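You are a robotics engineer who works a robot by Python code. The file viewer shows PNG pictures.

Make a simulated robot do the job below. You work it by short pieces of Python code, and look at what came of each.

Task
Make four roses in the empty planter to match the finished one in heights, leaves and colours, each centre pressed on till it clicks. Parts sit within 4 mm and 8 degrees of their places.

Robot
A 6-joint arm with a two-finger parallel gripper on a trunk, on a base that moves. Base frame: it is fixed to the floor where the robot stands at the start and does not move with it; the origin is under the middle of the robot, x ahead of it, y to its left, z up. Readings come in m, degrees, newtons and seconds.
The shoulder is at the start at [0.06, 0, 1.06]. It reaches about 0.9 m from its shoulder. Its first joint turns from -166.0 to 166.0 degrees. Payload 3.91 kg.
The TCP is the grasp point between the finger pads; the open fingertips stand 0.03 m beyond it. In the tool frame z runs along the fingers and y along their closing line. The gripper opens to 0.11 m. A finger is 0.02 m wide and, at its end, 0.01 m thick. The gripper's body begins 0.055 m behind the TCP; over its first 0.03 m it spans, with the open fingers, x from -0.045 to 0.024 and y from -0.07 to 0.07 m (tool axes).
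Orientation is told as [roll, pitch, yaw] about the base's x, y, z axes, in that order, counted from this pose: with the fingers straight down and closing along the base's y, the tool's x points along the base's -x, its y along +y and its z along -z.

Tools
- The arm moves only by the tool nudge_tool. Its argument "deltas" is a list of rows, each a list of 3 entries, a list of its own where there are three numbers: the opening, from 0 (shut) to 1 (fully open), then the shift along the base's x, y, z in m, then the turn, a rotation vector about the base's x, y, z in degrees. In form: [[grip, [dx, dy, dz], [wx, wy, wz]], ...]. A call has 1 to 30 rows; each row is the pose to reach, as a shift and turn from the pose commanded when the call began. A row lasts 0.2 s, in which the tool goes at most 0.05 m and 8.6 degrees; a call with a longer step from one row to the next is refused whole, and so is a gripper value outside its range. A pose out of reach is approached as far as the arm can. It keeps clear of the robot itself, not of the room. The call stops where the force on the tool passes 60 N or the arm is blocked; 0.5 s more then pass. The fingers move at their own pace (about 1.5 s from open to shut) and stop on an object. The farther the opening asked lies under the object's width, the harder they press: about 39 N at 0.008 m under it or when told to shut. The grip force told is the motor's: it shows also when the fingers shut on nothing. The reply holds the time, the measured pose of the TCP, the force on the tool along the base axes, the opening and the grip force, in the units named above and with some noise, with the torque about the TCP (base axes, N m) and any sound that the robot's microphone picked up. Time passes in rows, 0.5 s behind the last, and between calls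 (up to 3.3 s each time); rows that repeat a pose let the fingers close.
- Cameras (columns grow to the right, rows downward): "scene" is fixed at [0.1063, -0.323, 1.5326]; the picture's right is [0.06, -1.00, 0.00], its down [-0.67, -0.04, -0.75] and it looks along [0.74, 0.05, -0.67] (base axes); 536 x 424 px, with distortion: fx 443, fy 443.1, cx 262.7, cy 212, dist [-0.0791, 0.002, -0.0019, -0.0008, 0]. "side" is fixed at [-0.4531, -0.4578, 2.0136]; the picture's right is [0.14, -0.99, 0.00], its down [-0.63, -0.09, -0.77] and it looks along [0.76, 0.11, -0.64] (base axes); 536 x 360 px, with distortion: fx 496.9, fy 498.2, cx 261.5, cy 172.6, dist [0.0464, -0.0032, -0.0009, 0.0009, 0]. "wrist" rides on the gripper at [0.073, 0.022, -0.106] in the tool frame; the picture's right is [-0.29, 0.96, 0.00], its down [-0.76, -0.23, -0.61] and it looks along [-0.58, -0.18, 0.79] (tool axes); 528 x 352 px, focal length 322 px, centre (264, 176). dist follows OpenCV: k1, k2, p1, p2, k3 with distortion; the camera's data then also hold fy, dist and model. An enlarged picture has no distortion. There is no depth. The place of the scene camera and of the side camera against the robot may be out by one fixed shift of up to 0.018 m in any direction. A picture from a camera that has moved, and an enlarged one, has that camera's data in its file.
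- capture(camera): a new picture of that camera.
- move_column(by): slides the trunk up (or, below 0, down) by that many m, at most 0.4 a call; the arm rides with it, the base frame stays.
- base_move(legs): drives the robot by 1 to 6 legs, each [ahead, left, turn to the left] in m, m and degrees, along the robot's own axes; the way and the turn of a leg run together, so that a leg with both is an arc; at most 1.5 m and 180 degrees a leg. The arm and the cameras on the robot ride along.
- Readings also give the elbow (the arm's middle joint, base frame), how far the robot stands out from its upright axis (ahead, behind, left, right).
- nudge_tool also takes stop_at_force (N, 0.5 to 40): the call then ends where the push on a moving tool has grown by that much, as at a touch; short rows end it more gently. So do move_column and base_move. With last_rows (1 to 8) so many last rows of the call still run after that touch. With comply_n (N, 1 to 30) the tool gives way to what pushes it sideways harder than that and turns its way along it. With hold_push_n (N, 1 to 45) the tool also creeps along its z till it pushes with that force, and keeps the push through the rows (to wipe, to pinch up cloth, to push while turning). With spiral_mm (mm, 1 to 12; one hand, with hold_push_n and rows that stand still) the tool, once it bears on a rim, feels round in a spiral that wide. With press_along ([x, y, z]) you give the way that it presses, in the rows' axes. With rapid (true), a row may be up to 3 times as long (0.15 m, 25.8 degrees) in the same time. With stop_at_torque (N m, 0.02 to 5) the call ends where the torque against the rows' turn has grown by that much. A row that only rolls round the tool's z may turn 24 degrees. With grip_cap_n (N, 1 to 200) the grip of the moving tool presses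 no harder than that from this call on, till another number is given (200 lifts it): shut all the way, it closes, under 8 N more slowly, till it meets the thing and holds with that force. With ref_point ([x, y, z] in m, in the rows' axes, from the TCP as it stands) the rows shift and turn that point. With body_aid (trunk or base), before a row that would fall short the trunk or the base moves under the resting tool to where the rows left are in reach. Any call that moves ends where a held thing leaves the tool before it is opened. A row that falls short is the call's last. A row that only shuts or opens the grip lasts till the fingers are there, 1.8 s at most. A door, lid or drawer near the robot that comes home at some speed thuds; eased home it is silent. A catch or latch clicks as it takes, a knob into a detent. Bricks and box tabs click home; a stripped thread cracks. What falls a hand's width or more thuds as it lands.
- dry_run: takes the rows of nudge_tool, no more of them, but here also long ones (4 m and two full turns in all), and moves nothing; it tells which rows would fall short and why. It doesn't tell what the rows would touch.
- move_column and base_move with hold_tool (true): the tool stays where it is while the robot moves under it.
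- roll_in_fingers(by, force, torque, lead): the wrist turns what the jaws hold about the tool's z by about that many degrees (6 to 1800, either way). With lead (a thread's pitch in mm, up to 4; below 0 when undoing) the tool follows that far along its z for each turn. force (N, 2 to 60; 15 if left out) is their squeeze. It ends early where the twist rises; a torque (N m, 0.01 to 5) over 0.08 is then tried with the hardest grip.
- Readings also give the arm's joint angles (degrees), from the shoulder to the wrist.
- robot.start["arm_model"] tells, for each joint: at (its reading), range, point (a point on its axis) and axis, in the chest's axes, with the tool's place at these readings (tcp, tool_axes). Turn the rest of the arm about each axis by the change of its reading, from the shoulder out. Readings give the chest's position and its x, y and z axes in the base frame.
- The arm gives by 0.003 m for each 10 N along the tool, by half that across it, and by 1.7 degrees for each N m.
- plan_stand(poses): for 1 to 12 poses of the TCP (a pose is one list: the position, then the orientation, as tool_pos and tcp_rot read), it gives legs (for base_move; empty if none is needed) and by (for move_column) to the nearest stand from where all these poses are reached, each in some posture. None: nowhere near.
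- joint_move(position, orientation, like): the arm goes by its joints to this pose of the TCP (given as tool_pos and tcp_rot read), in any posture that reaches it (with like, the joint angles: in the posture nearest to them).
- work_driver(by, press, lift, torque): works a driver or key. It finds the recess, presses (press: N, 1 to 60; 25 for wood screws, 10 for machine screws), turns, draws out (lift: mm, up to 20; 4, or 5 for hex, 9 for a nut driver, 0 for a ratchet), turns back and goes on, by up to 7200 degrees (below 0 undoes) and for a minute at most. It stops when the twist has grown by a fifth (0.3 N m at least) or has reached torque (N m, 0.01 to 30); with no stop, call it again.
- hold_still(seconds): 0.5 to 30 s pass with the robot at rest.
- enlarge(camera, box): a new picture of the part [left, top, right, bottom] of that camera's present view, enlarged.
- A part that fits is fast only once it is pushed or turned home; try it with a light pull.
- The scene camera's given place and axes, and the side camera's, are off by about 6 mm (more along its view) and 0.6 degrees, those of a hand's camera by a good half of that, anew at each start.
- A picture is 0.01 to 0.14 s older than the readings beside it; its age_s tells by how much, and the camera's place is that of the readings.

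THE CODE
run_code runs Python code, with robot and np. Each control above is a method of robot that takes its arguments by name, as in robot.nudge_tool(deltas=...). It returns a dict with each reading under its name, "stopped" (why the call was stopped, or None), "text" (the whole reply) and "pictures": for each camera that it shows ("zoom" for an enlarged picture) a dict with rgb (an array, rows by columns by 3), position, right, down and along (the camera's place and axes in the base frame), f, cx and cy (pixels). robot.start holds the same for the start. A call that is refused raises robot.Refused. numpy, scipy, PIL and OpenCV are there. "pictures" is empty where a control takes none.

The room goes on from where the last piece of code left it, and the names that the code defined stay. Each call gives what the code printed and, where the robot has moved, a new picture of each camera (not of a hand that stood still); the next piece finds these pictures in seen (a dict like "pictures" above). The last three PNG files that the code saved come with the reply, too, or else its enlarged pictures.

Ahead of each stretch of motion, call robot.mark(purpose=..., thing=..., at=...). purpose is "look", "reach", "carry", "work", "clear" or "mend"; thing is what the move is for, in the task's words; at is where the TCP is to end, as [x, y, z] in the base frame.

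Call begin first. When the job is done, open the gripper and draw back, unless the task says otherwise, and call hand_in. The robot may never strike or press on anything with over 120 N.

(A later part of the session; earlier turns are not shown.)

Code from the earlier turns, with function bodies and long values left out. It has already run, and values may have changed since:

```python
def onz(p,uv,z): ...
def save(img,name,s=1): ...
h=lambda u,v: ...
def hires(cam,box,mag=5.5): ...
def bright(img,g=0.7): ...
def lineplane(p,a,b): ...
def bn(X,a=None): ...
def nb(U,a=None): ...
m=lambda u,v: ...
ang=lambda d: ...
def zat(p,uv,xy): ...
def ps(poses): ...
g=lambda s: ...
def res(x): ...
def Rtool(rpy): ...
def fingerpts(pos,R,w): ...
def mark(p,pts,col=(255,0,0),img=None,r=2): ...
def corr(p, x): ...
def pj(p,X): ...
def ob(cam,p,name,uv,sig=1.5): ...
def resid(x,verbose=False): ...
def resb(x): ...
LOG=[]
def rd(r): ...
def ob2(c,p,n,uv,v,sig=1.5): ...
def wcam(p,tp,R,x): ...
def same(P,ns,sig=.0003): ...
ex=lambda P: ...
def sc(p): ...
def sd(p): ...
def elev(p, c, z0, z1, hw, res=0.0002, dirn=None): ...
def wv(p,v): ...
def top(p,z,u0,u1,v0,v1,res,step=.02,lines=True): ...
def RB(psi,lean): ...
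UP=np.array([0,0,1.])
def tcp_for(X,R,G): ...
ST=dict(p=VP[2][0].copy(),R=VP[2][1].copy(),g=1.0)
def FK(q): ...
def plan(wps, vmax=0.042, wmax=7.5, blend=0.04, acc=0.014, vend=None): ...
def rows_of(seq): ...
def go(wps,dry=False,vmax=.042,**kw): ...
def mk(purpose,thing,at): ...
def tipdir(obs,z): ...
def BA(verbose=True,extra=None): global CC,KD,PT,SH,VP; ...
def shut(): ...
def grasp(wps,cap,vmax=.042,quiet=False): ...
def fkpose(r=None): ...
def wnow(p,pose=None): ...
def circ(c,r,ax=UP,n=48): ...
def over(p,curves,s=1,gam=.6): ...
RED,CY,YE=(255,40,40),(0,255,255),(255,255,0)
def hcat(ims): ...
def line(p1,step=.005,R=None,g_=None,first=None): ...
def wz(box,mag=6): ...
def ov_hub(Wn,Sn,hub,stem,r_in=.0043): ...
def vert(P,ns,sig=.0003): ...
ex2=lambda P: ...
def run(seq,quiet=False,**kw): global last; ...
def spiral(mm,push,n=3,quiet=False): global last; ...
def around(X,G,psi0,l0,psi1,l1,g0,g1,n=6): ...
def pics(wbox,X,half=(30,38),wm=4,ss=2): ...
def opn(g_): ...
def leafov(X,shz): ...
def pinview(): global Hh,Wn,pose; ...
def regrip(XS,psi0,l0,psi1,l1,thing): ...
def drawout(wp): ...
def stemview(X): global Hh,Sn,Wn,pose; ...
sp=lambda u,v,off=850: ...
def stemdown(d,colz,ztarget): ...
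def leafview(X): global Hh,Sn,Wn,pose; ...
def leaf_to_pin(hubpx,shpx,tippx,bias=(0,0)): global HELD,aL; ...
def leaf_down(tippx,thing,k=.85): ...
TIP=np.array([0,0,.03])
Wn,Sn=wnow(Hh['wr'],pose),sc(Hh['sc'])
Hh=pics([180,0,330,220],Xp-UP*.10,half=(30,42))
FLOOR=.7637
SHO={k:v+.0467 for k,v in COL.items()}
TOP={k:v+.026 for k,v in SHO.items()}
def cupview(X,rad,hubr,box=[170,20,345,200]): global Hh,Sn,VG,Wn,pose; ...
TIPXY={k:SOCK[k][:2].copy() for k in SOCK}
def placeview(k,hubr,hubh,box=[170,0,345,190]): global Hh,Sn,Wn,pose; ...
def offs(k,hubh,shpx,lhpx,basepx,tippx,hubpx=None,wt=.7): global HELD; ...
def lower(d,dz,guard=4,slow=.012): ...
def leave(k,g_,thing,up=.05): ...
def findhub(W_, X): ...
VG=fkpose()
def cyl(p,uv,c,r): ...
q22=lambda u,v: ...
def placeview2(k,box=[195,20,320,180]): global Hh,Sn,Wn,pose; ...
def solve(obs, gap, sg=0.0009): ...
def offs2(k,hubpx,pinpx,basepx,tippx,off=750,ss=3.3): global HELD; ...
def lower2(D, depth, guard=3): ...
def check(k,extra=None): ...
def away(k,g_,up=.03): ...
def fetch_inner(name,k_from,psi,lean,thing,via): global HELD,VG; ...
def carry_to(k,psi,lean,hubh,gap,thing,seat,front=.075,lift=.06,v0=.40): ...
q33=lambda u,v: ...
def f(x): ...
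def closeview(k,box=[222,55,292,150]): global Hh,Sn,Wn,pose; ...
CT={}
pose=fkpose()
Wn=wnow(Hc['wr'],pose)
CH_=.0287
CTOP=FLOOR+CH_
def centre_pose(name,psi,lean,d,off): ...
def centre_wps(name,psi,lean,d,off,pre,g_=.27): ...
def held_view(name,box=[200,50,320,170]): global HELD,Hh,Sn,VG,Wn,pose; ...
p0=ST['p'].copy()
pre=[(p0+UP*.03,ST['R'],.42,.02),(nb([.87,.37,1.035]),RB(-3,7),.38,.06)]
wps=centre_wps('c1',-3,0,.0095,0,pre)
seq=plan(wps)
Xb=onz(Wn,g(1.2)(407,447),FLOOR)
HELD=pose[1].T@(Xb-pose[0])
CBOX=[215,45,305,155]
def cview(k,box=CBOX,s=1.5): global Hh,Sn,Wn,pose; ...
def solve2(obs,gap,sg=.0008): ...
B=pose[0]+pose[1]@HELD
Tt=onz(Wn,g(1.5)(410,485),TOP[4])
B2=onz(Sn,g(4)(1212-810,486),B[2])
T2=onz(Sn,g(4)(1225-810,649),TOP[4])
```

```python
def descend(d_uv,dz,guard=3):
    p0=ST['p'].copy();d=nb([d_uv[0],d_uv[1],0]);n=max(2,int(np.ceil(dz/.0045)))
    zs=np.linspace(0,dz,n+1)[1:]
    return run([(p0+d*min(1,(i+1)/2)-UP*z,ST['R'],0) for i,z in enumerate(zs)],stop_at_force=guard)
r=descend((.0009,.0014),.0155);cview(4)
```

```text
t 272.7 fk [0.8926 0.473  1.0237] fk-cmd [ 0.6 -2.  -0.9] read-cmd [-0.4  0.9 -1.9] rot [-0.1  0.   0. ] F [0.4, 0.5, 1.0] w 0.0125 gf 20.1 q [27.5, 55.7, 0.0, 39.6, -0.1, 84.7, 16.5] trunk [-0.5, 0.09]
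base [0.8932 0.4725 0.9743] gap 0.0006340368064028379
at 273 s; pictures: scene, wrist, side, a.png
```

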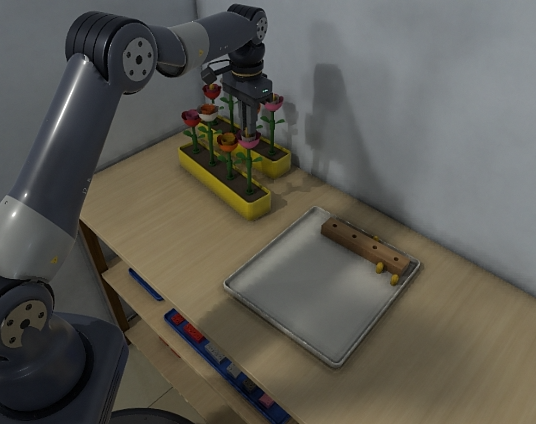

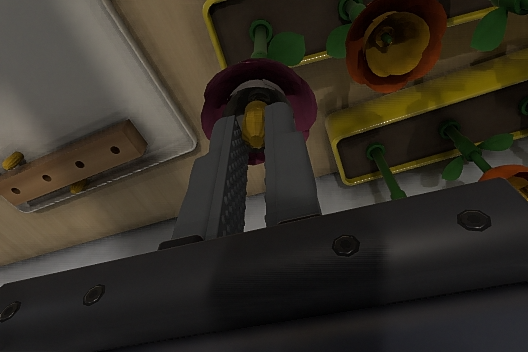

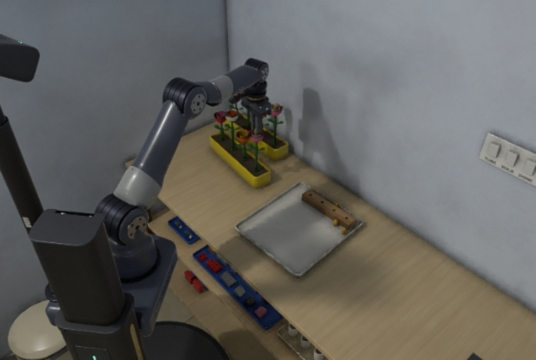

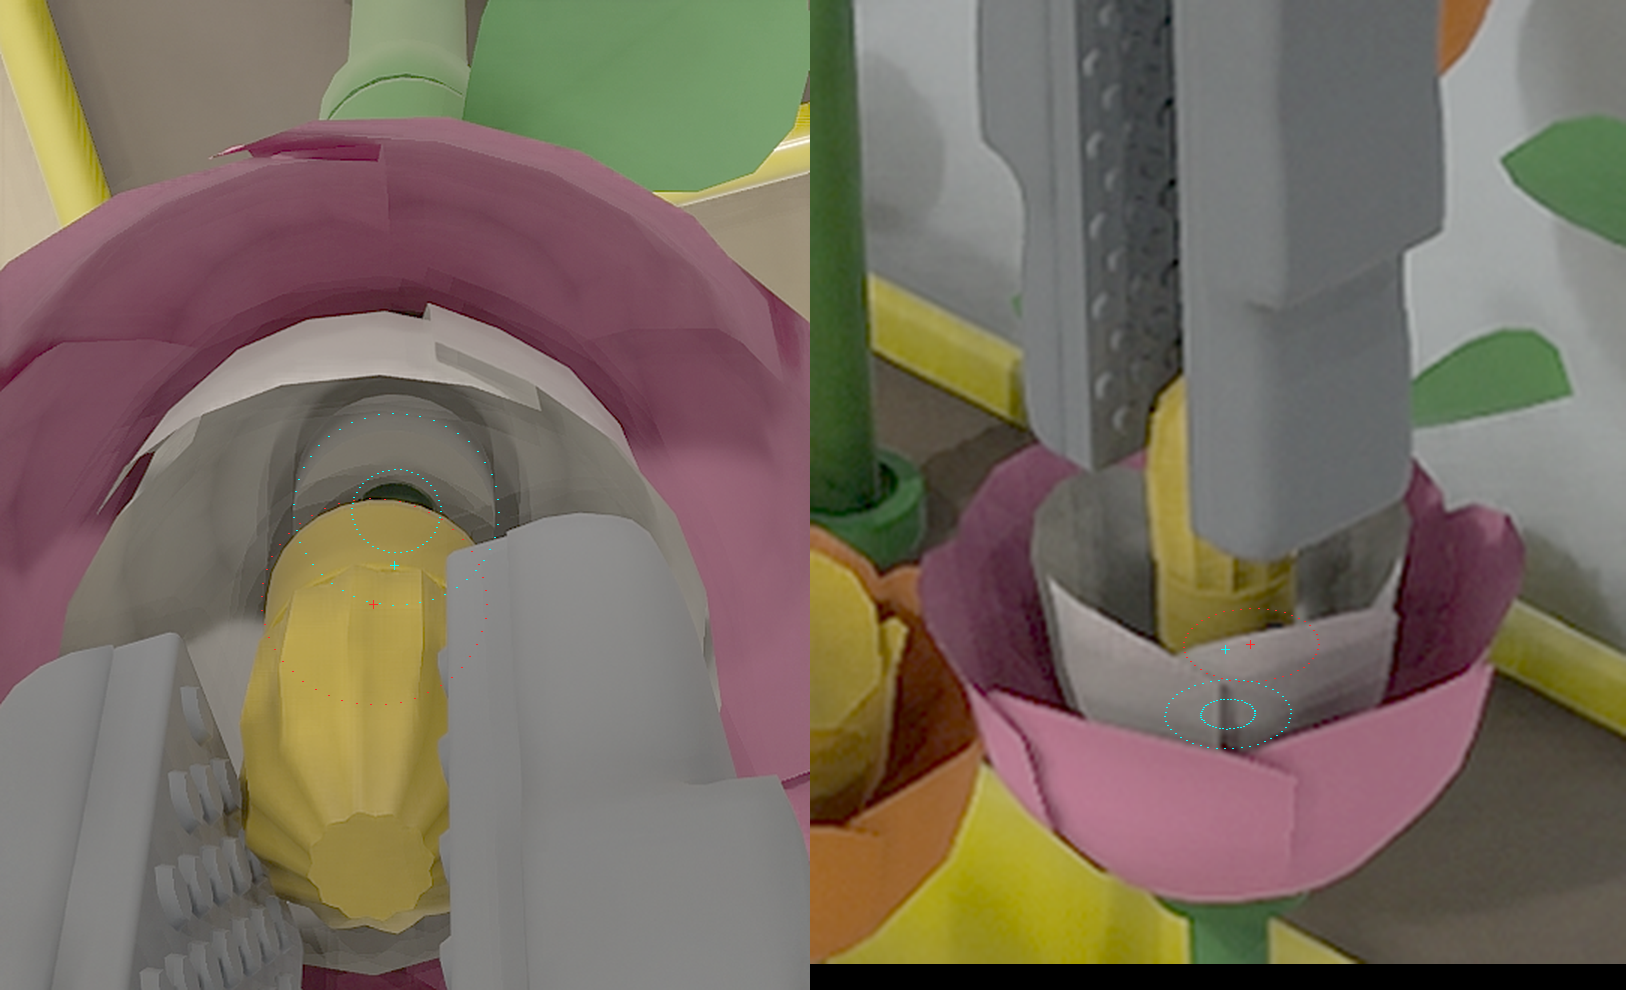

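```python
B=pose[0]+pose[1]@HELD;Tt=onz(Wn,g(1.5)(399,579),TOP[4]);print(bn(Tt),bn(Tt-B)*1000)
B2=onz(Sn,g(4)(1228-810,632),B[2]);T2=onz(Sn,g(4)(1223-810,649),TOP[4]);print(bn(B2),bn(T2),bn(T2-B2)*1000)
D=solve2([(Wn,B,Tt,.0003,.0003),(Sn,B2,T2,.0004,.0008)],B[2]-TOP[4])
prev=None
for L_ in LOG[-48:]:
    if L_.get('cmd') is None: print(L_['t'],'stop');prev=None;continue
    p,R=fkpose(L_);c=L_['cmd'][0]
    print(L_['t'],'dcmd',np.round(bn(c-prev)*1000,1) if prev is not None else None,'err',np.round(bn(p-c)*1000,1),'read',np.round(bn(np.array(L_['tool_pos'])-c)*1000,1),L_['joint angles']);prev=c
```

```text
[0.8926 0.4742 0.9737] [-0.6851  1.779  -0.634 ]
[0.8932 0.4756 0.9743] [0.8915 0.4745 0.9737] [-1.7219 -1.0687 -0.634 ]
tip-base [ 0.0194  1.3606 -1.8056] sd [0.3295 0.2892 0.5599] res [-1.4645  0.4106  0.7178 -1.0004  0.7411]
131.2 dcmd None err [-1.1  1.5  1.3] read [-1.5  2.   0.8] [63.1, 68.1, 0.0, 26.8, 9.8, 70.7, -36.2]
134.6 dcmd [  1.7  -0.1 -52. ] err [-1.2  0.1  2.1] read [-0.2  0.3  1.5] [63.2, 71.5, 0.0, 28.9, 10.3, 65.3, -37.3]
135.2 dcmd [0. 0. 0.] err [-1.4  0.1 -0.3] read [-0.2  1.9 -1.8] [63.2, 71.7, 0.0, 28.9, 10.3, 65.2, -37.3]
139.2 dcmd [ 1.8  7.8 25.6] err [-0.7 -0.2  0.2] read [ 0.2  1.5 -0.7] [57.1, 67.9, 0.0, 32.5, -11.0, 62.6, 32.7]
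145.5 dcmd [-82.7 368.5  60.3] err [-0.6 -0.2  0.5] read [-0.4  1.5  1.1] [32.7, 47.4, 0.0, 60.8, 16.9, 59.0, -54.4]
148.9 stop
149.6 dcmd None err [ 0.7 -0.  -0.6] read [-0.3  2.1 -1. ] [32.7, 50.9, 0.0, 62.6, 17.9, 54.0, -56.3]
155.5 dcmd [ -27.3 -217.8 -145. ] err [-0.4  0.6  0. ] read [1.1 1.7 0. ] [47.7, 59.9, 0.0, 74.4, -6.8, 31.4, 18.8]
159.9 dcmd [ 47.7 458.2 167. ] err [ 1.9 -0.9  0.6] read [ 0.4  2.7 -1. ] [10.3, 70.7, 0.0, 19.1, 3.1, 75.5, -13.6]
162.4 dcmd [  0.8   0.2 -34.6] err [0.3 0.  0.7] read [-0.6  2.6 -0.8] [10.2, 72.0, 0.0, 22.4, 3.2, 70.9, -13.8]
163.2 dcmd [0. 0. 0.] err [ 0.1 -0.1 -0.6] read [-1.1  2.4 -1.9] [10.2, 72.1, 0.0, 22.4, 3.2, 70.9, -13.8]
169.7 dcmd [-194.3 -437.3 -132.3] err [-2.6  1.1 -0.4] read [-2.5  1.6 -0.6] [47.1, 47.9, 0.0, 104.9, -13.9, 15.2, 28.9]
174.0 dcmd [178.3 277.4 166.5] err [-0.3 -0.3  0.1] read [-0.7  1.1 -1.7] [22.6, 54.1, 0.0, 51.1, 5.9, 62.9, -25.8]
176.5 dcmd [  2.8   1.8 -34.1] err [0.1 0.1 0.8] read [-0.4  1.7  0.8] [22.5, 56.9, 0.0, 51.9, 6.1, 59.2, -26.1]
177.0 dcmd [0. 0. 0.] err [0.3 0.2 1.4] read [-0.4  1.6  0.7] [22.5, 56.9, 0.0, 51.8, 6.1, 59.3, -26.1]
182.7 dcmd [-134.5 -439.9 -132.4] err [-0.3  1.3 -1.2] read [-0.1  1.4 -0.7] [66.0, 55.0, 0.0, 86.1, -0.4, 26.0, 0.5]
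187.2 dcmd [140.3 519.2 215.8] err [ 0.8 -1.3  1. ] read [0.2 1.5 1.4] [15.6, 59.1, 0.0, 32.9, 2.7, 75.3, -13.5]
190.2 stop
190.7 dcmd None err [ 1.3 -1.2  0.6] read [-0.3  0.7 -1.2] [15.6, 61.2, 0.0, 34.7, 2.8, 71.5, -14.3]
197.1 dcmd [  -6.2 -468.7 -182.5] err [-1.2  0.6  0.6] read [-1.2  2.2  0.6] [57.2, 66.5, 0.0, 58.6, 3.3, 42.3, -13.4]
200.4 dcmd [-14.2 312.2 217.6] err [1.3 0.7 0.2] read [ 0.5  1.6 -0.4] [25.4, 46.4, 0.0, 55.9, -5.6, 65.7, 24.5]
202.4 stop
204.4 stop
207.0 dcmd None err [ 1.1 -0.9 -0.4] read [ 0.9  0.4 -1.2] [26.0, 50.5, 0.0, 54.3, -4.2, 66.6, 23.5]
207.5 dcmd [0. 0. 0.] err [ 1.3 -0.9  0.1] read [ 1.   0.1 -1.1] [26.0, 50.5, 0.0, 54.2, -4.2, 66.7, 23.5]
213.2 dcmd [-188.7 -298.8 -185.4] err [ 0.6  1.7 -0.8] read [0.2 1.9 0.7] [67.7, 50.5, 0.0, 98.7, 28.4, 27.9, -91.3]
218.5 dcmd [210.5 532.6 165.2] err [ 1.3 -0.6  0.1] read [-0.8  1.5 -0.8] [9.3, 71.6, 0.0, 17.8, -0.2, 76.6, -0.2]
220.6 dcmd [  0.9   1.9 -13.9] err [ 1.6 -0.2  0.5] read [ 0.8  2.4 -0.3] [9.2, 72.7, 0.0, 17.9, -0.2, 75.4, -0.1]
221.2 dcmd [0. 0. 0.] err [ 1.2 -0.9  0.4] read [ 0.5  2.2 -0.3] [9.2, 72.6, 0.0, 18.1, -0.3, 75.4, -0.1]
227.4 dcmd [-125.1 -405.2 -150.9] err [0.6 0.4 0. ] read [ 0.3  1.7 -1.6] [44.2, 53.5, 0.0, 89.3, 2.2, 27.1, -9.9]
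230.8 dcmd [110.9 247.8 166.1] err [ 0.5 -0.  -2. ] read [-1.2  2.2 -2.7] [19.2, 56.8, 0.0, 46.3, -4.6, 68.0, 26.4]
233.3 dcmd [  1.3   0.9 -12.9] err [ 0.2 -0.7 -0.9] read [ 0.   1.  -0.5] [19.2, 57.7, 0.0, 46.7, -4.7, 66.7, 26.5]
233.9 dcmd [0. 0. 0.] err [ 0.4 -0.6 -0.9] read [ 0.2  1.  -0.5] [19.2, 57.8, 0.0, 46.5, -4.7, 66.9, 26.5]
238.8 dcmd [ -13.1 -245.8 -153.4] err [-0.8  0.4 -0.5] read [ 0.1  0.9 -2.4] [43.9, 62.7, 0.0, 67.7, 4.0, 38.0, -15.7]
242.8 dcmd [ 17.6 323.5 216.5] err [-0.3 -1.6  0.8] read [-2.2  1.2 -0.1] [12.9, 60.4, 0.0, 30.5, -5.7, 78.3, 26.5]
244.8 stop
246.7 dcmd None err [ 1.  -0.5  1.1] read [-0.6  3.  -0.2] [10.4, 52.6, 0.0, 48.9, -14.6, 57.0, 34.5]
247.8 dcmd [-2.3 -0.6 -2.2] err [-0.2 -0.6 -0.6] read [-1.1  1.3 -0.7] [10.3, 52.3, 0.0, 50.1, -14.7, 56.3, 34.8]
249.1 dcmd [ 0.   0.  -5.6] err [ 1.8 -0.3  0. ] read [ 0.4  2.1 -0.5] [10.4, 52.8, 0.0, 50.1, -14.7, 55.6, 34.9]
249.6 dcmd [0. 0. 0.] err [ 1.3 -1.  -0.7] read [ 0.1  1.8 -0.7] [10.4, 52.8, 0.0, 50.2, -14.8, 55.7, 34.9]
255.1 dcmd [ -59.4 -322.4 -201.3] err [-0.4  0.5 -0.3] read [-1.1  2.  -0.4] [43.2, 57.8, 0.0, 78.8, 1.3, 33.5, -6.1]
258.0 dcmd [ 55.7 162.3 216.6] err [ 0.5 -0.1 -0. ] read [-0.6  2.7 -1.4] [26.2, 48.3, 0.0, 52.6, -3.7, 69.7, 18.7]
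259.1 dcmd [ 0.9  1.3 -5.3] err [ 1.3 -0.9 -0.8] read [ 1.3  0.9 -1.6] [26.2, 48.9, 0.0, 52.6, -3.7, 69.1, 18.8]
261.2 dcmd [-0.2 -0.  -9.4] err [-0.1 -0.1  0.4] read [-0.8  1.3  0.5] [26.1, 49.1, 0.0, 53.7, -3.7, 67.8, 18.9]
261.8 dcmd [0. 0. 0.] err [ 0.1 -1.1 -0.6] read [-0.1  2.3 -0.6] [26.2, 49.2, 0.0, 53.7, -3.7, 67.8, 18.9]
267.0 dcmd [ -55.9 -341.2 -201.9] err [-1.   1.1  0.2] read [-0.5  2.6  0.2] [61.0, 65.0, 0.0, 61.2, 0.0, 53.9, -17.1]
271.4 dcmd [ 60.3 340.  227.2] err [-0.3  0.1  0.3] read [-1.   2.9 -0.6] [27.4, 54.8, 0.0, 38.4, -0.1, 86.8, 16.5]
272.7 dcmd [  0.9   1.4 -15.5] err [ 0.6 -2.  -0.9] read [-0.4  0.9 -1.9] [27.5, 55.7, 0.0, 39.6, -0.1, 84.7, 16.5]
at 273 s; pictures: none, as the robot has not moved
```

```python
p0=ST['p'].copy();d=nb([0,.0011,0])
r=run([(p0+d-UP*.0003,ST['R'],0),(p0+d-UP*.0007,ST['R'],0)],stop_at_force=3);cview(4)
```

```text
t 273.2 fk [0.8926 0.4752 1.0238] fk-cmd [ 0.6 -0.8 -0.1] read-cmd [ 0.4  0.8 -0.7] rot [-0.1  0.   0.1] F [-0.7, -0.7, 0.4] w 0.0125 gf 20.0 q [27.3, 55.8, 0.0, 39.4, -0.1, 84.8, 16.6] trunk [-0.5, 0.09]
base [0.8932 0.4747 0.9744] gap 0.000717672695470184
at 273 s; pictures: scene, wrist, side, a.png
```

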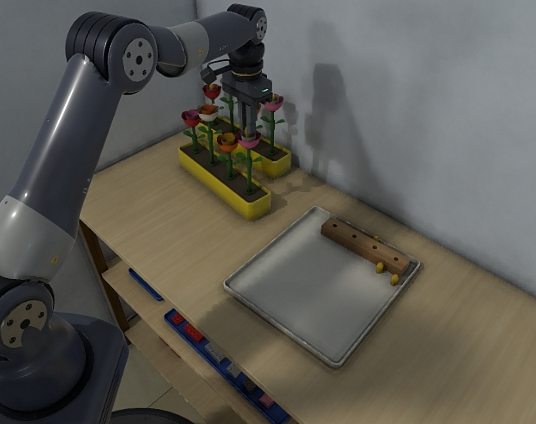

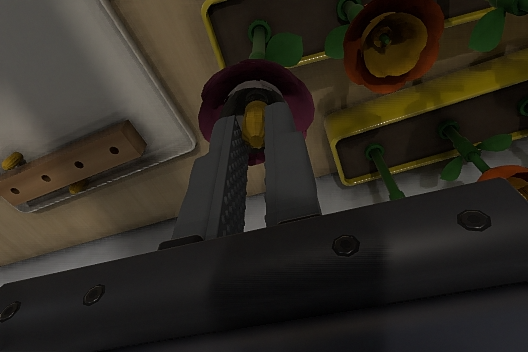

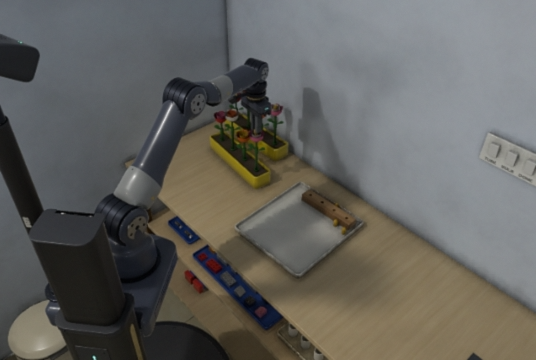

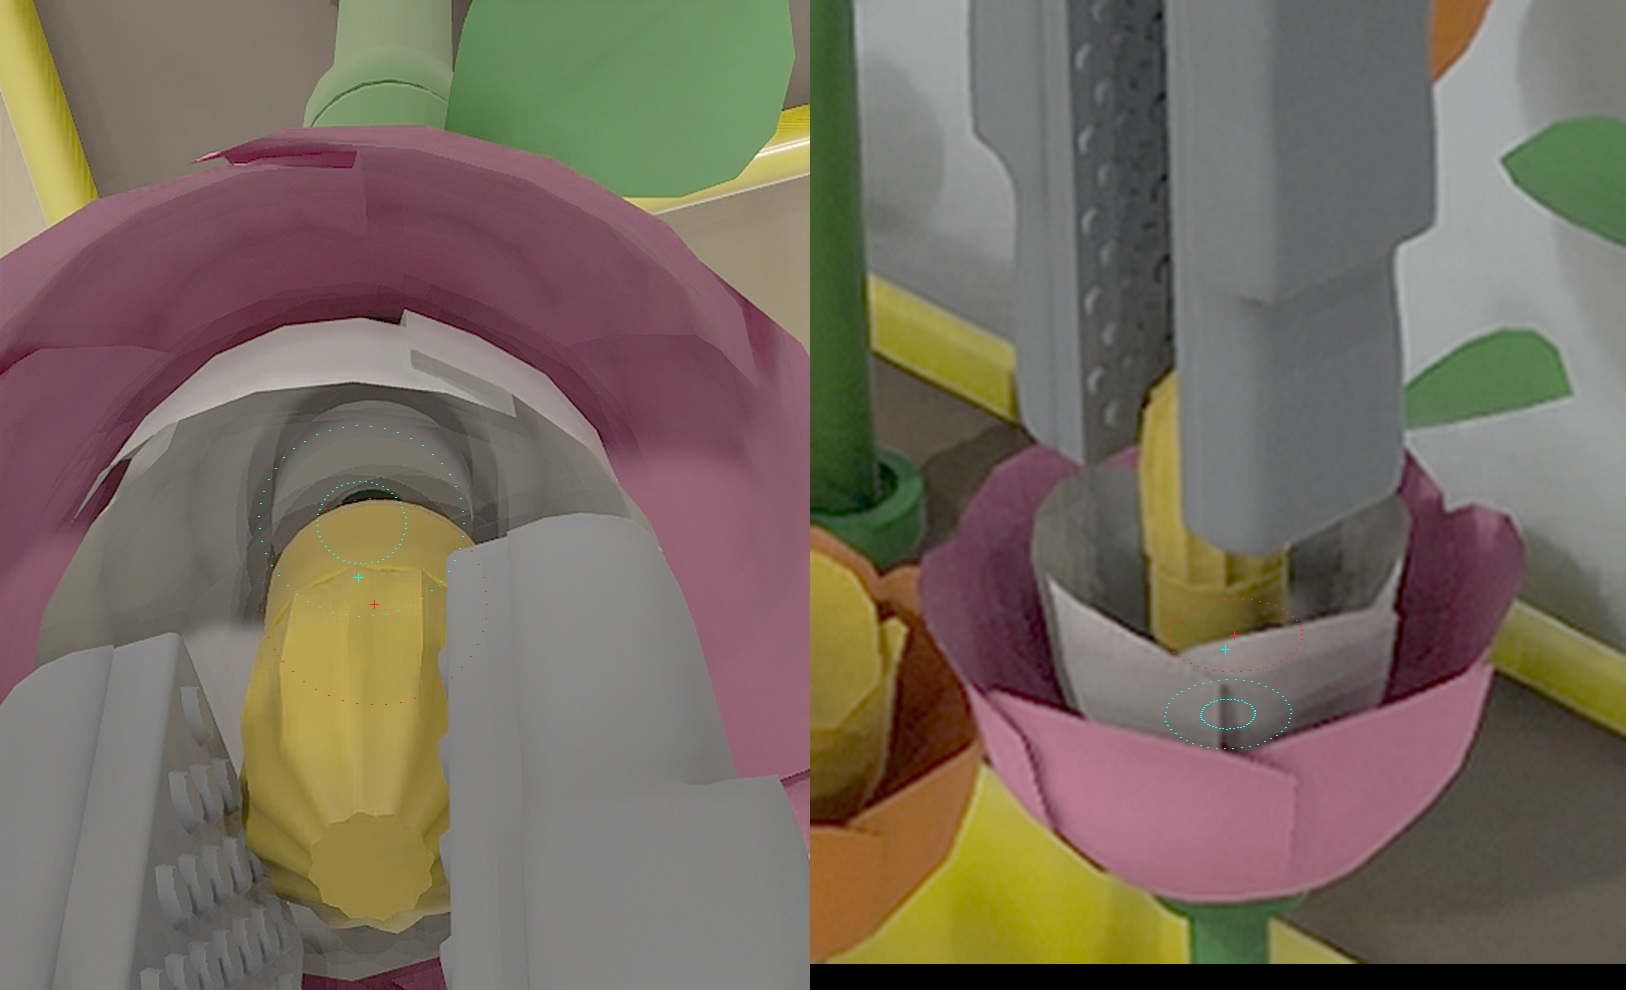

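```python
p0=ST['p'].copy();z0=fkpose()[0][2]
r=run([(p0-UP*z,ST['R'],0) for z in (.001,.002,.003,.004,.0052,.0063,.0073)],stop_at_force=3);print('down',z0-fkpose()[0][2]);print(r['text'][:500])
cview(4)
```

```text
t 274.9 fk [0.8919 0.4761 1.0165] fk-cmd [-0.1  0.1 -0.1] read-cmd [-0.3  1.9 -0.7] rot [-0.1  0.   0. ] F [-0.4, 0.9, -0.3] w 0.0125 gf 19.8 q [27.2, 56.0, 0.0, 40.3, -0.1, 83.7, 16.8] trunk [-0.5, 0.09]
down 0.007352205100898512
t: 274.9
tool_pos: [0.9865, -0.2243, 1.0159]
tcp_rot: [-0.1, 0.1, -43.7]
ft_force: [-0.4, 0.9, -0.3]
moment: [0.03, 0.04, -0.01]
width: 0.0125
gripper_force: 19.8
joint angles: [27.2, 56.0, 0.0, 40.3, -0.1, 83.7, 16.8]
elbow: [0.6874, -0.0764, 1.2888]
joints allow a turn about the tool's z of: [150.0, -190.0]
trunk travel left (down, up): [-0.5, 0.09]
robot x, y, heading: [0.3762, 0.0534, 0.2]
stands out: [0.665, 0.296, 0.296, 0.339]
chest position: [0.3785, 0.0541, 1.0606]
chest axes: [[1.0, 0.
base [0.8926 0.4756 0.9671] gap -0.006634531751996797
at 275 s; pictures: scene, wrist, side, a.png
```

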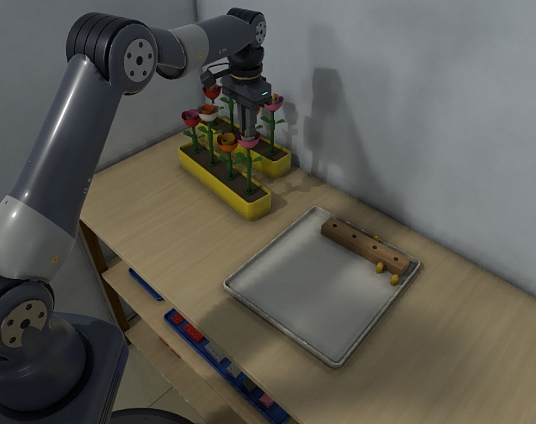

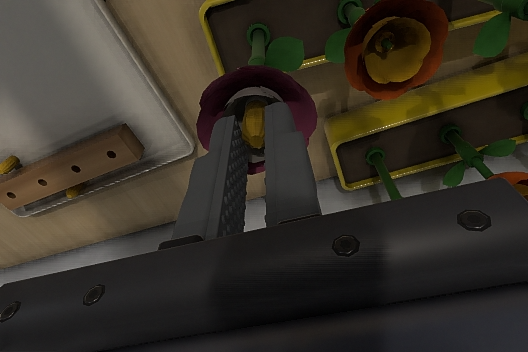

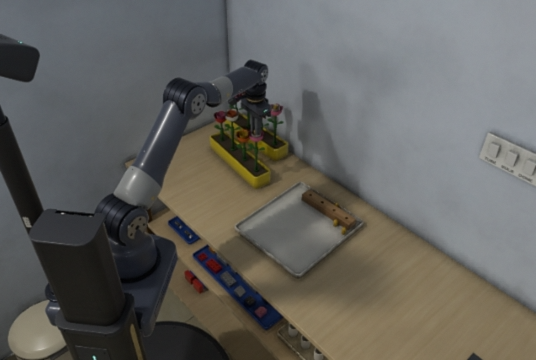

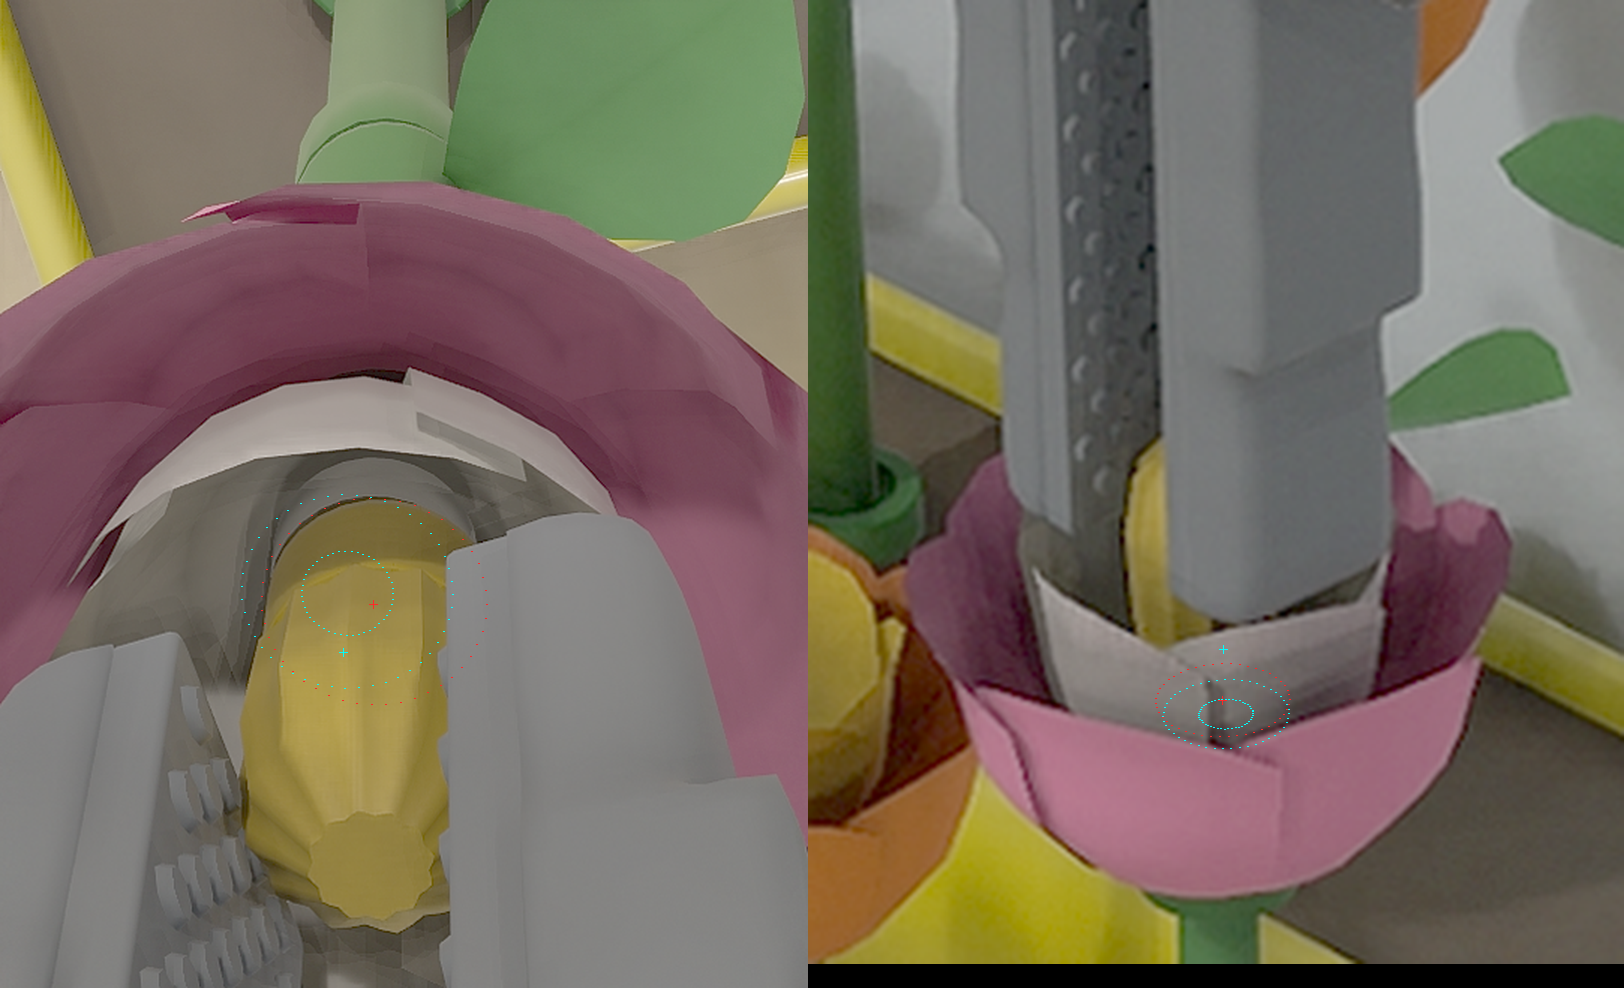

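```python
def over_top(k,rise=.0135,shift=(0,0)):
    p0=ST['p'].copy();R_=ST['R'].copy();d=nb([shift[0],shift[1],0])
    return run([(p0,R_,.2),(p0+UP*rise*.4,R_,.2),(p0+UP*rise+d*.5,R_,.2),(p0+UP*rise+d,R_,.2),(p0+UP*rise+d,R_,0.)])
mk('work','centre of the pink rose',np.r_[TIPXY[4],SHO[4]+.0475+.03])
r=over_top(4,shift=(0,-.0006));Hc=check(4)
```

```text
t 277.3 fk [0.8921 0.4762 1.029 ] fk-cmd [ 0.2  0.8 -1.1] read-cmd [-0.1  2.3 -1.7] rot [0.  0.3 0. ] F [-0.6, 0.6, 0.0] w 0.0 gf 30.7 q [27.2, 55.8, 0.0, 38.5, -0.1, 86.0, 16.8] trunk [-0.5, 0.09]
at 277 s; pictures: scene, wrist, side, a.png
```

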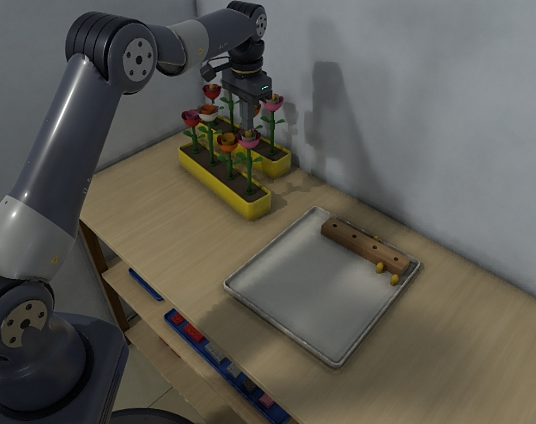

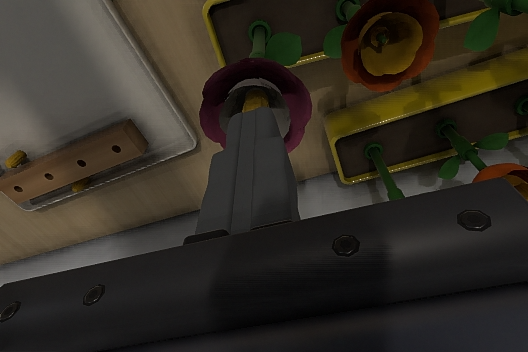

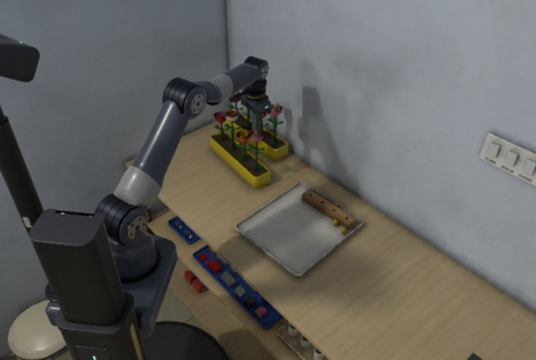

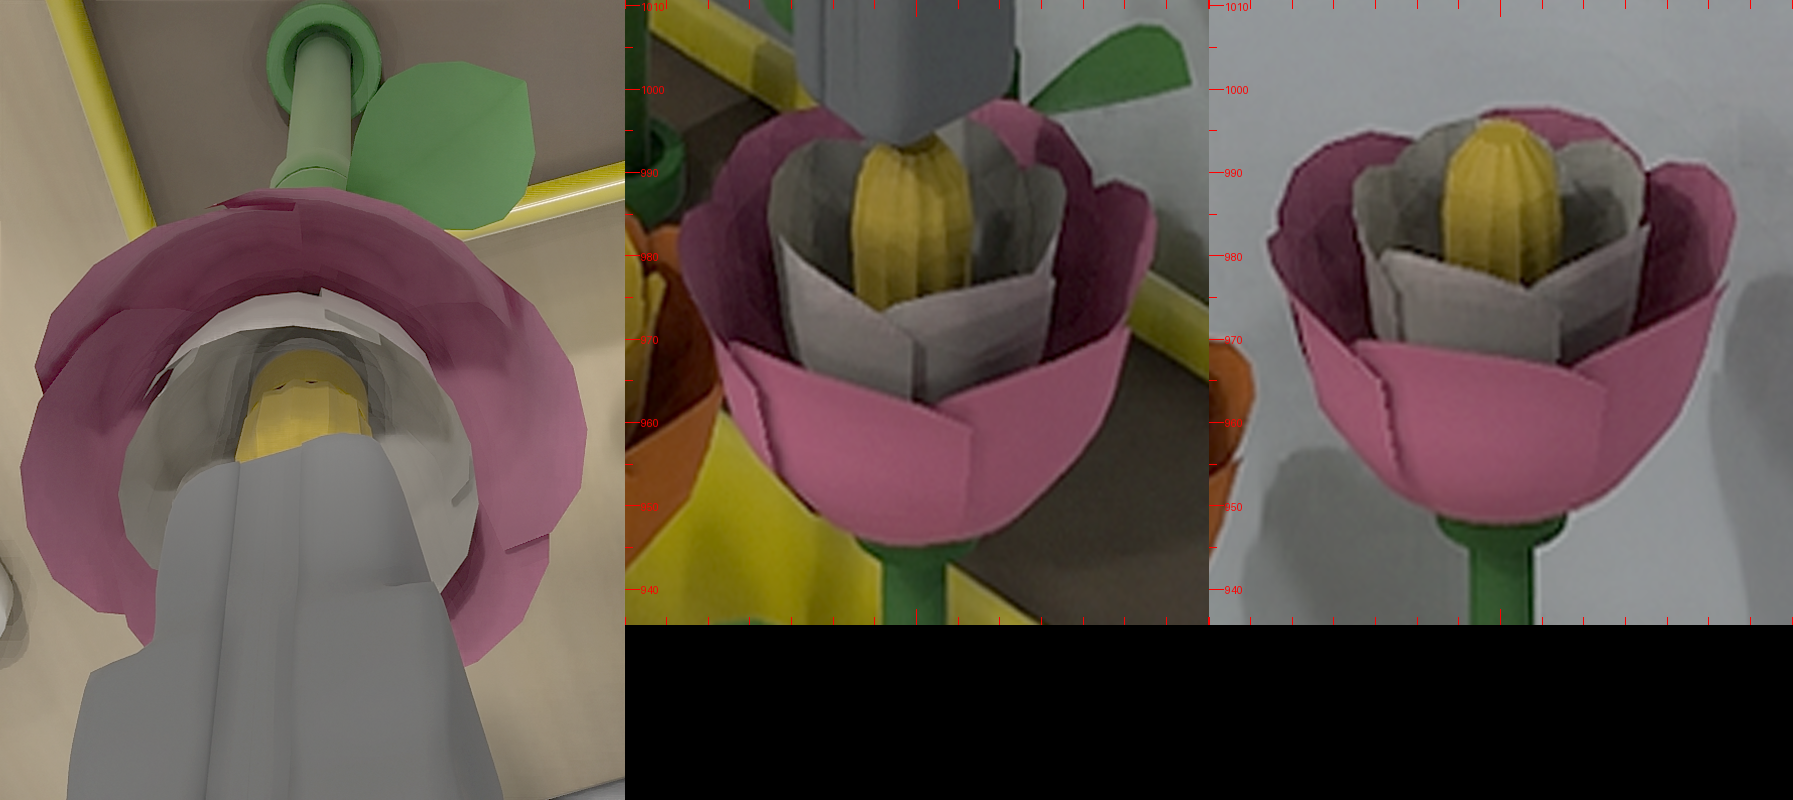

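```python
p0=ST['p'].copy()
r=run([(p0-UP*z,ST['R'],0) for z in (.003,.005,.007,.009,.011,.013)],stop_at_force=15);print(r['text'])
Hc=check(4)
```

```text
t 278.9 fk [0.8935 0.4751 1.0222] fk-cmd [ 1.6 -0.4  5.1] read-cmd [0.5 1.9 5.6] rot [-0.3 -0.1  0. ] F [-0.2, 0.3, 12.6] w 0.0 gf 30.6 q [27.3, 55.9, 0.0, 39.5, -0.2, 84.4, 16.7] trunk [-0.5, 0.09]
['heard: snap']
t: 278.9
tool_pos: [0.9867, -0.2252, 1.0227]
tcp_rot: [-0.2, -0.3, -43.8]
ft_force: [-0.2, 0.3, 12.6]
moment: [-0.03, 0.0, -0.01]
width: 0.0
gripper_force: 30.6
joint angles: [27.3, 55.9, 0.0, 39.5, -0.2, 84.4, 16.7]
elbow: [0.6924, -0.0741, 1.2903]
joints allow a turn about the tool's z of: [150.0, -190.0]
trunk travel left (down, up): [-0.5, 0.09]
robot x, y, heading: [0.3762, 0.0534, 0.2]
stands out: [0.665, 0.296, 0.296, 0.34]
chest position: [0.3768, 0.0555, 1.0594]
chest axes: [[1.0, 0.0042, -0.0003], [-0.0042, 1.0, -0.0001], [0.0003, 0.0001, 1.0]]
heard: snap
stops so far: 1
at 279 s; pictures: scene, wrist, side, a.png
```

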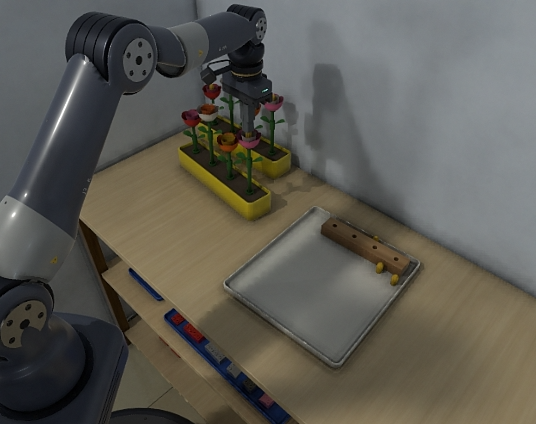

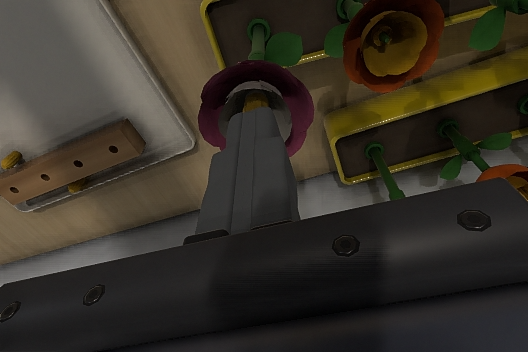

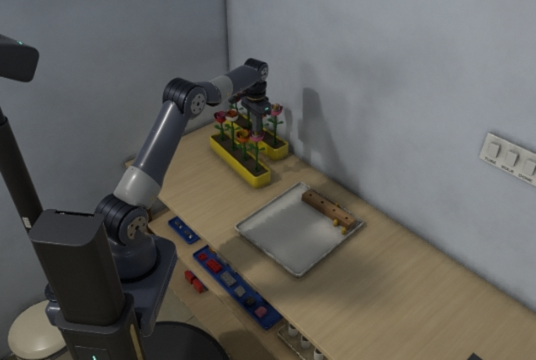

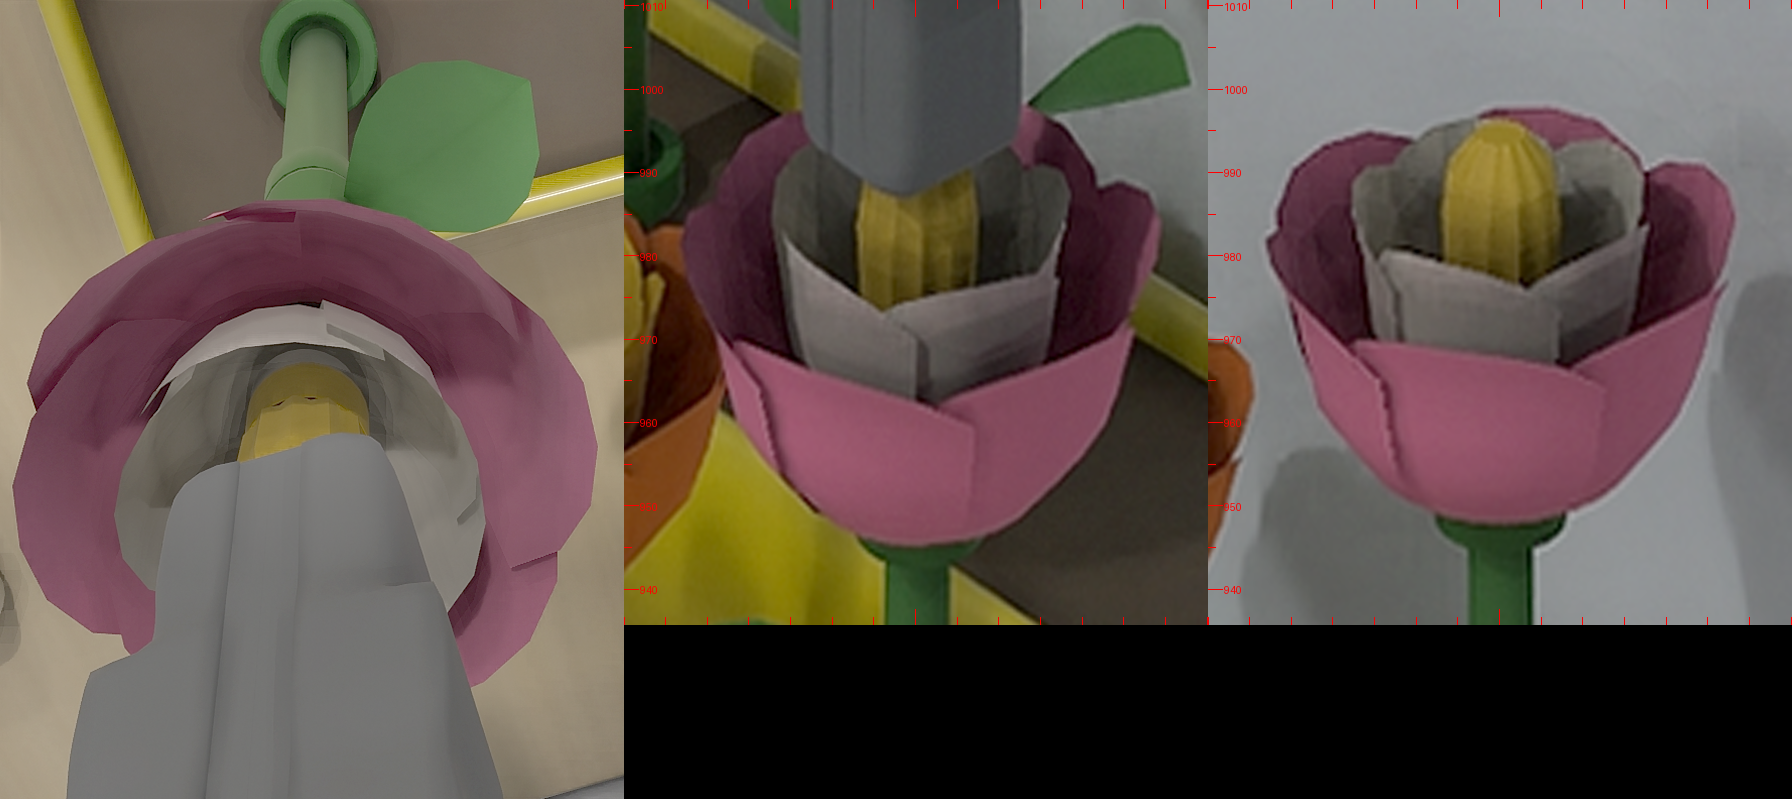

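```python
p0=ST['p'].copy()
pre=[(p0+UP*.035,ST['R'],.05,.02),(nb([.895,.36,1.035]),RB(-3,4),.27,.06)]
wps=centre_wps('c3',-3,10,.0098,.001,pre)
seq=plan(wps);print(np.round([bn(s[0]) for s in seq],3))
t_=robot.dry_run(deltas=rows_of(seq))['text'];print(t_);assert 'every row' in t_
mk('reach','centre for the orange rose',wps[-1][0])
r=grasp(wps,20);held_view('c3')
```

```text
[[0.892 0.475 1.025]
 [0.892 0.472 1.046]
 [0.893 0.438 1.047]
 [0.894 0.399 1.04 ]
 [0.896 0.36  1.029]
 [0.899 0.323 1.013]
 [0.903 0.289 0.993]
 [0.907 0.254 0.972]
 [0.911 0.22  0.952]
 [0.915 0.185 0.931]
 [0.919 0.151 0.911]
 [0.923 0.116 0.89 ]
 [0.927 0.086 0.871]
 [0.928 0.071 0.848]
 [0.929 0.069 0.828]
 [0.929 0.069 0.816]
 [0.929 0.069 0.812]]
every row is in reach
t 284.7 fk [0.9261 0.0691 0.8109] fk-cmd [-2.5 -0.1 -1.4] read-cmd [-1.9  1.1 -1.6] rot [-0.1  0.1  0.1] F [0.1, -0.3, 0.4] w 0.0125 gf 19.4 q [64.4, 77.8, 0.0, 34.1, 3.9, 58.7, -22.3] trunk [-0.5, 0.09]
['mean force: [0.0, 0.04, -0.14]']
HELD [ 1.6633  0.3459 47.6804]
at 285 s; pictures: scene, wrist, side, a.png
```

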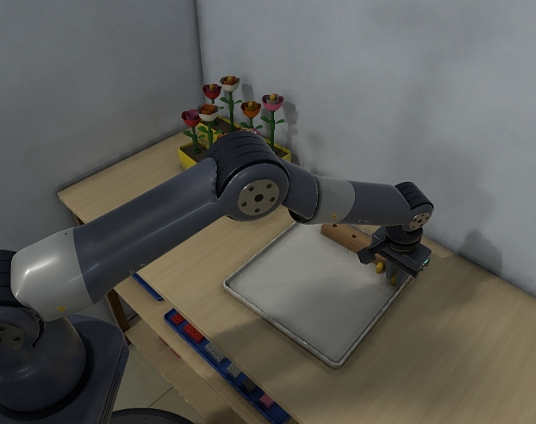

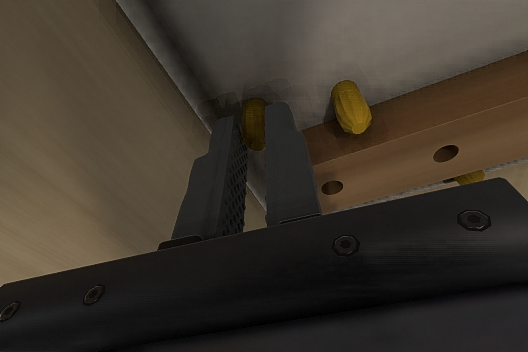

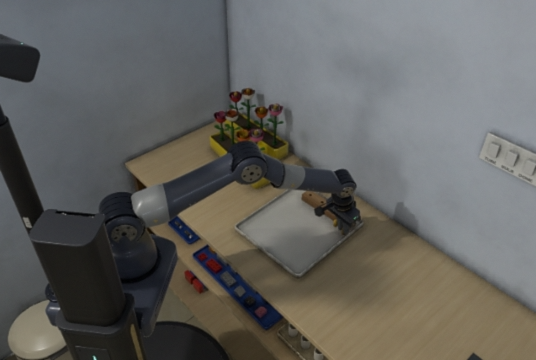

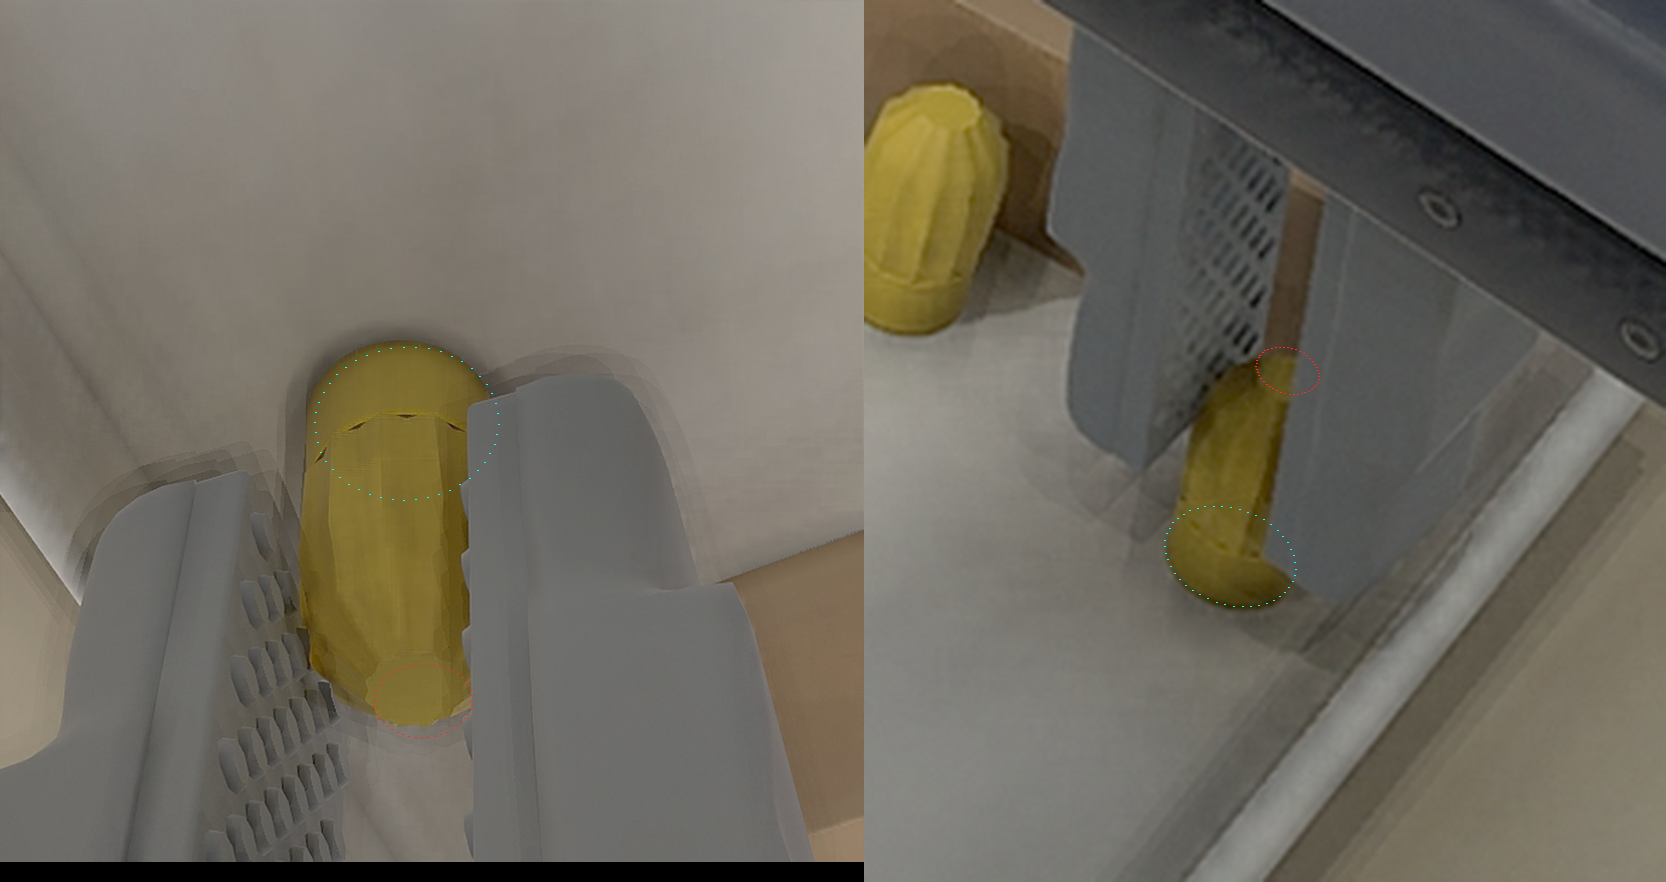

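```python
Xb=onz(Wn,g(1.2)(399,416),FLOOR-.0005);HELD=pose[1].T@(Xb-pose[0]);print(HELD*1000,bn(np.r_[TIPXY[3],0]))
carry_to(3,-3,10,0,.012,'centre for the orange rose',SHO[3]+.022,lift=.06,front=.07)
cview(3)
```

```text
[ 2.3478  0.0067 48.0683] [0.8978 0.5542 0.    ]
t 289.6 fk [0.8924 0.5537 0.9849] fk-cmd [0.6 0.5 0.4] read-cmd [ 0.1  3.1 -0.2] rot [-0.1  0.1  0. ] F [0.8, 0.2, 0.7] w 0.0125 gf 20.2 q [19.1, 56.0, 0.0, 46.4, -4.6, 68.6, 26.2] trunk [-0.5, 0.09]
base [0.8985 0.5533 0.9371] gap 0.013411564224485417
at 290 s; pictures: scene, wrist, side, a.png
```

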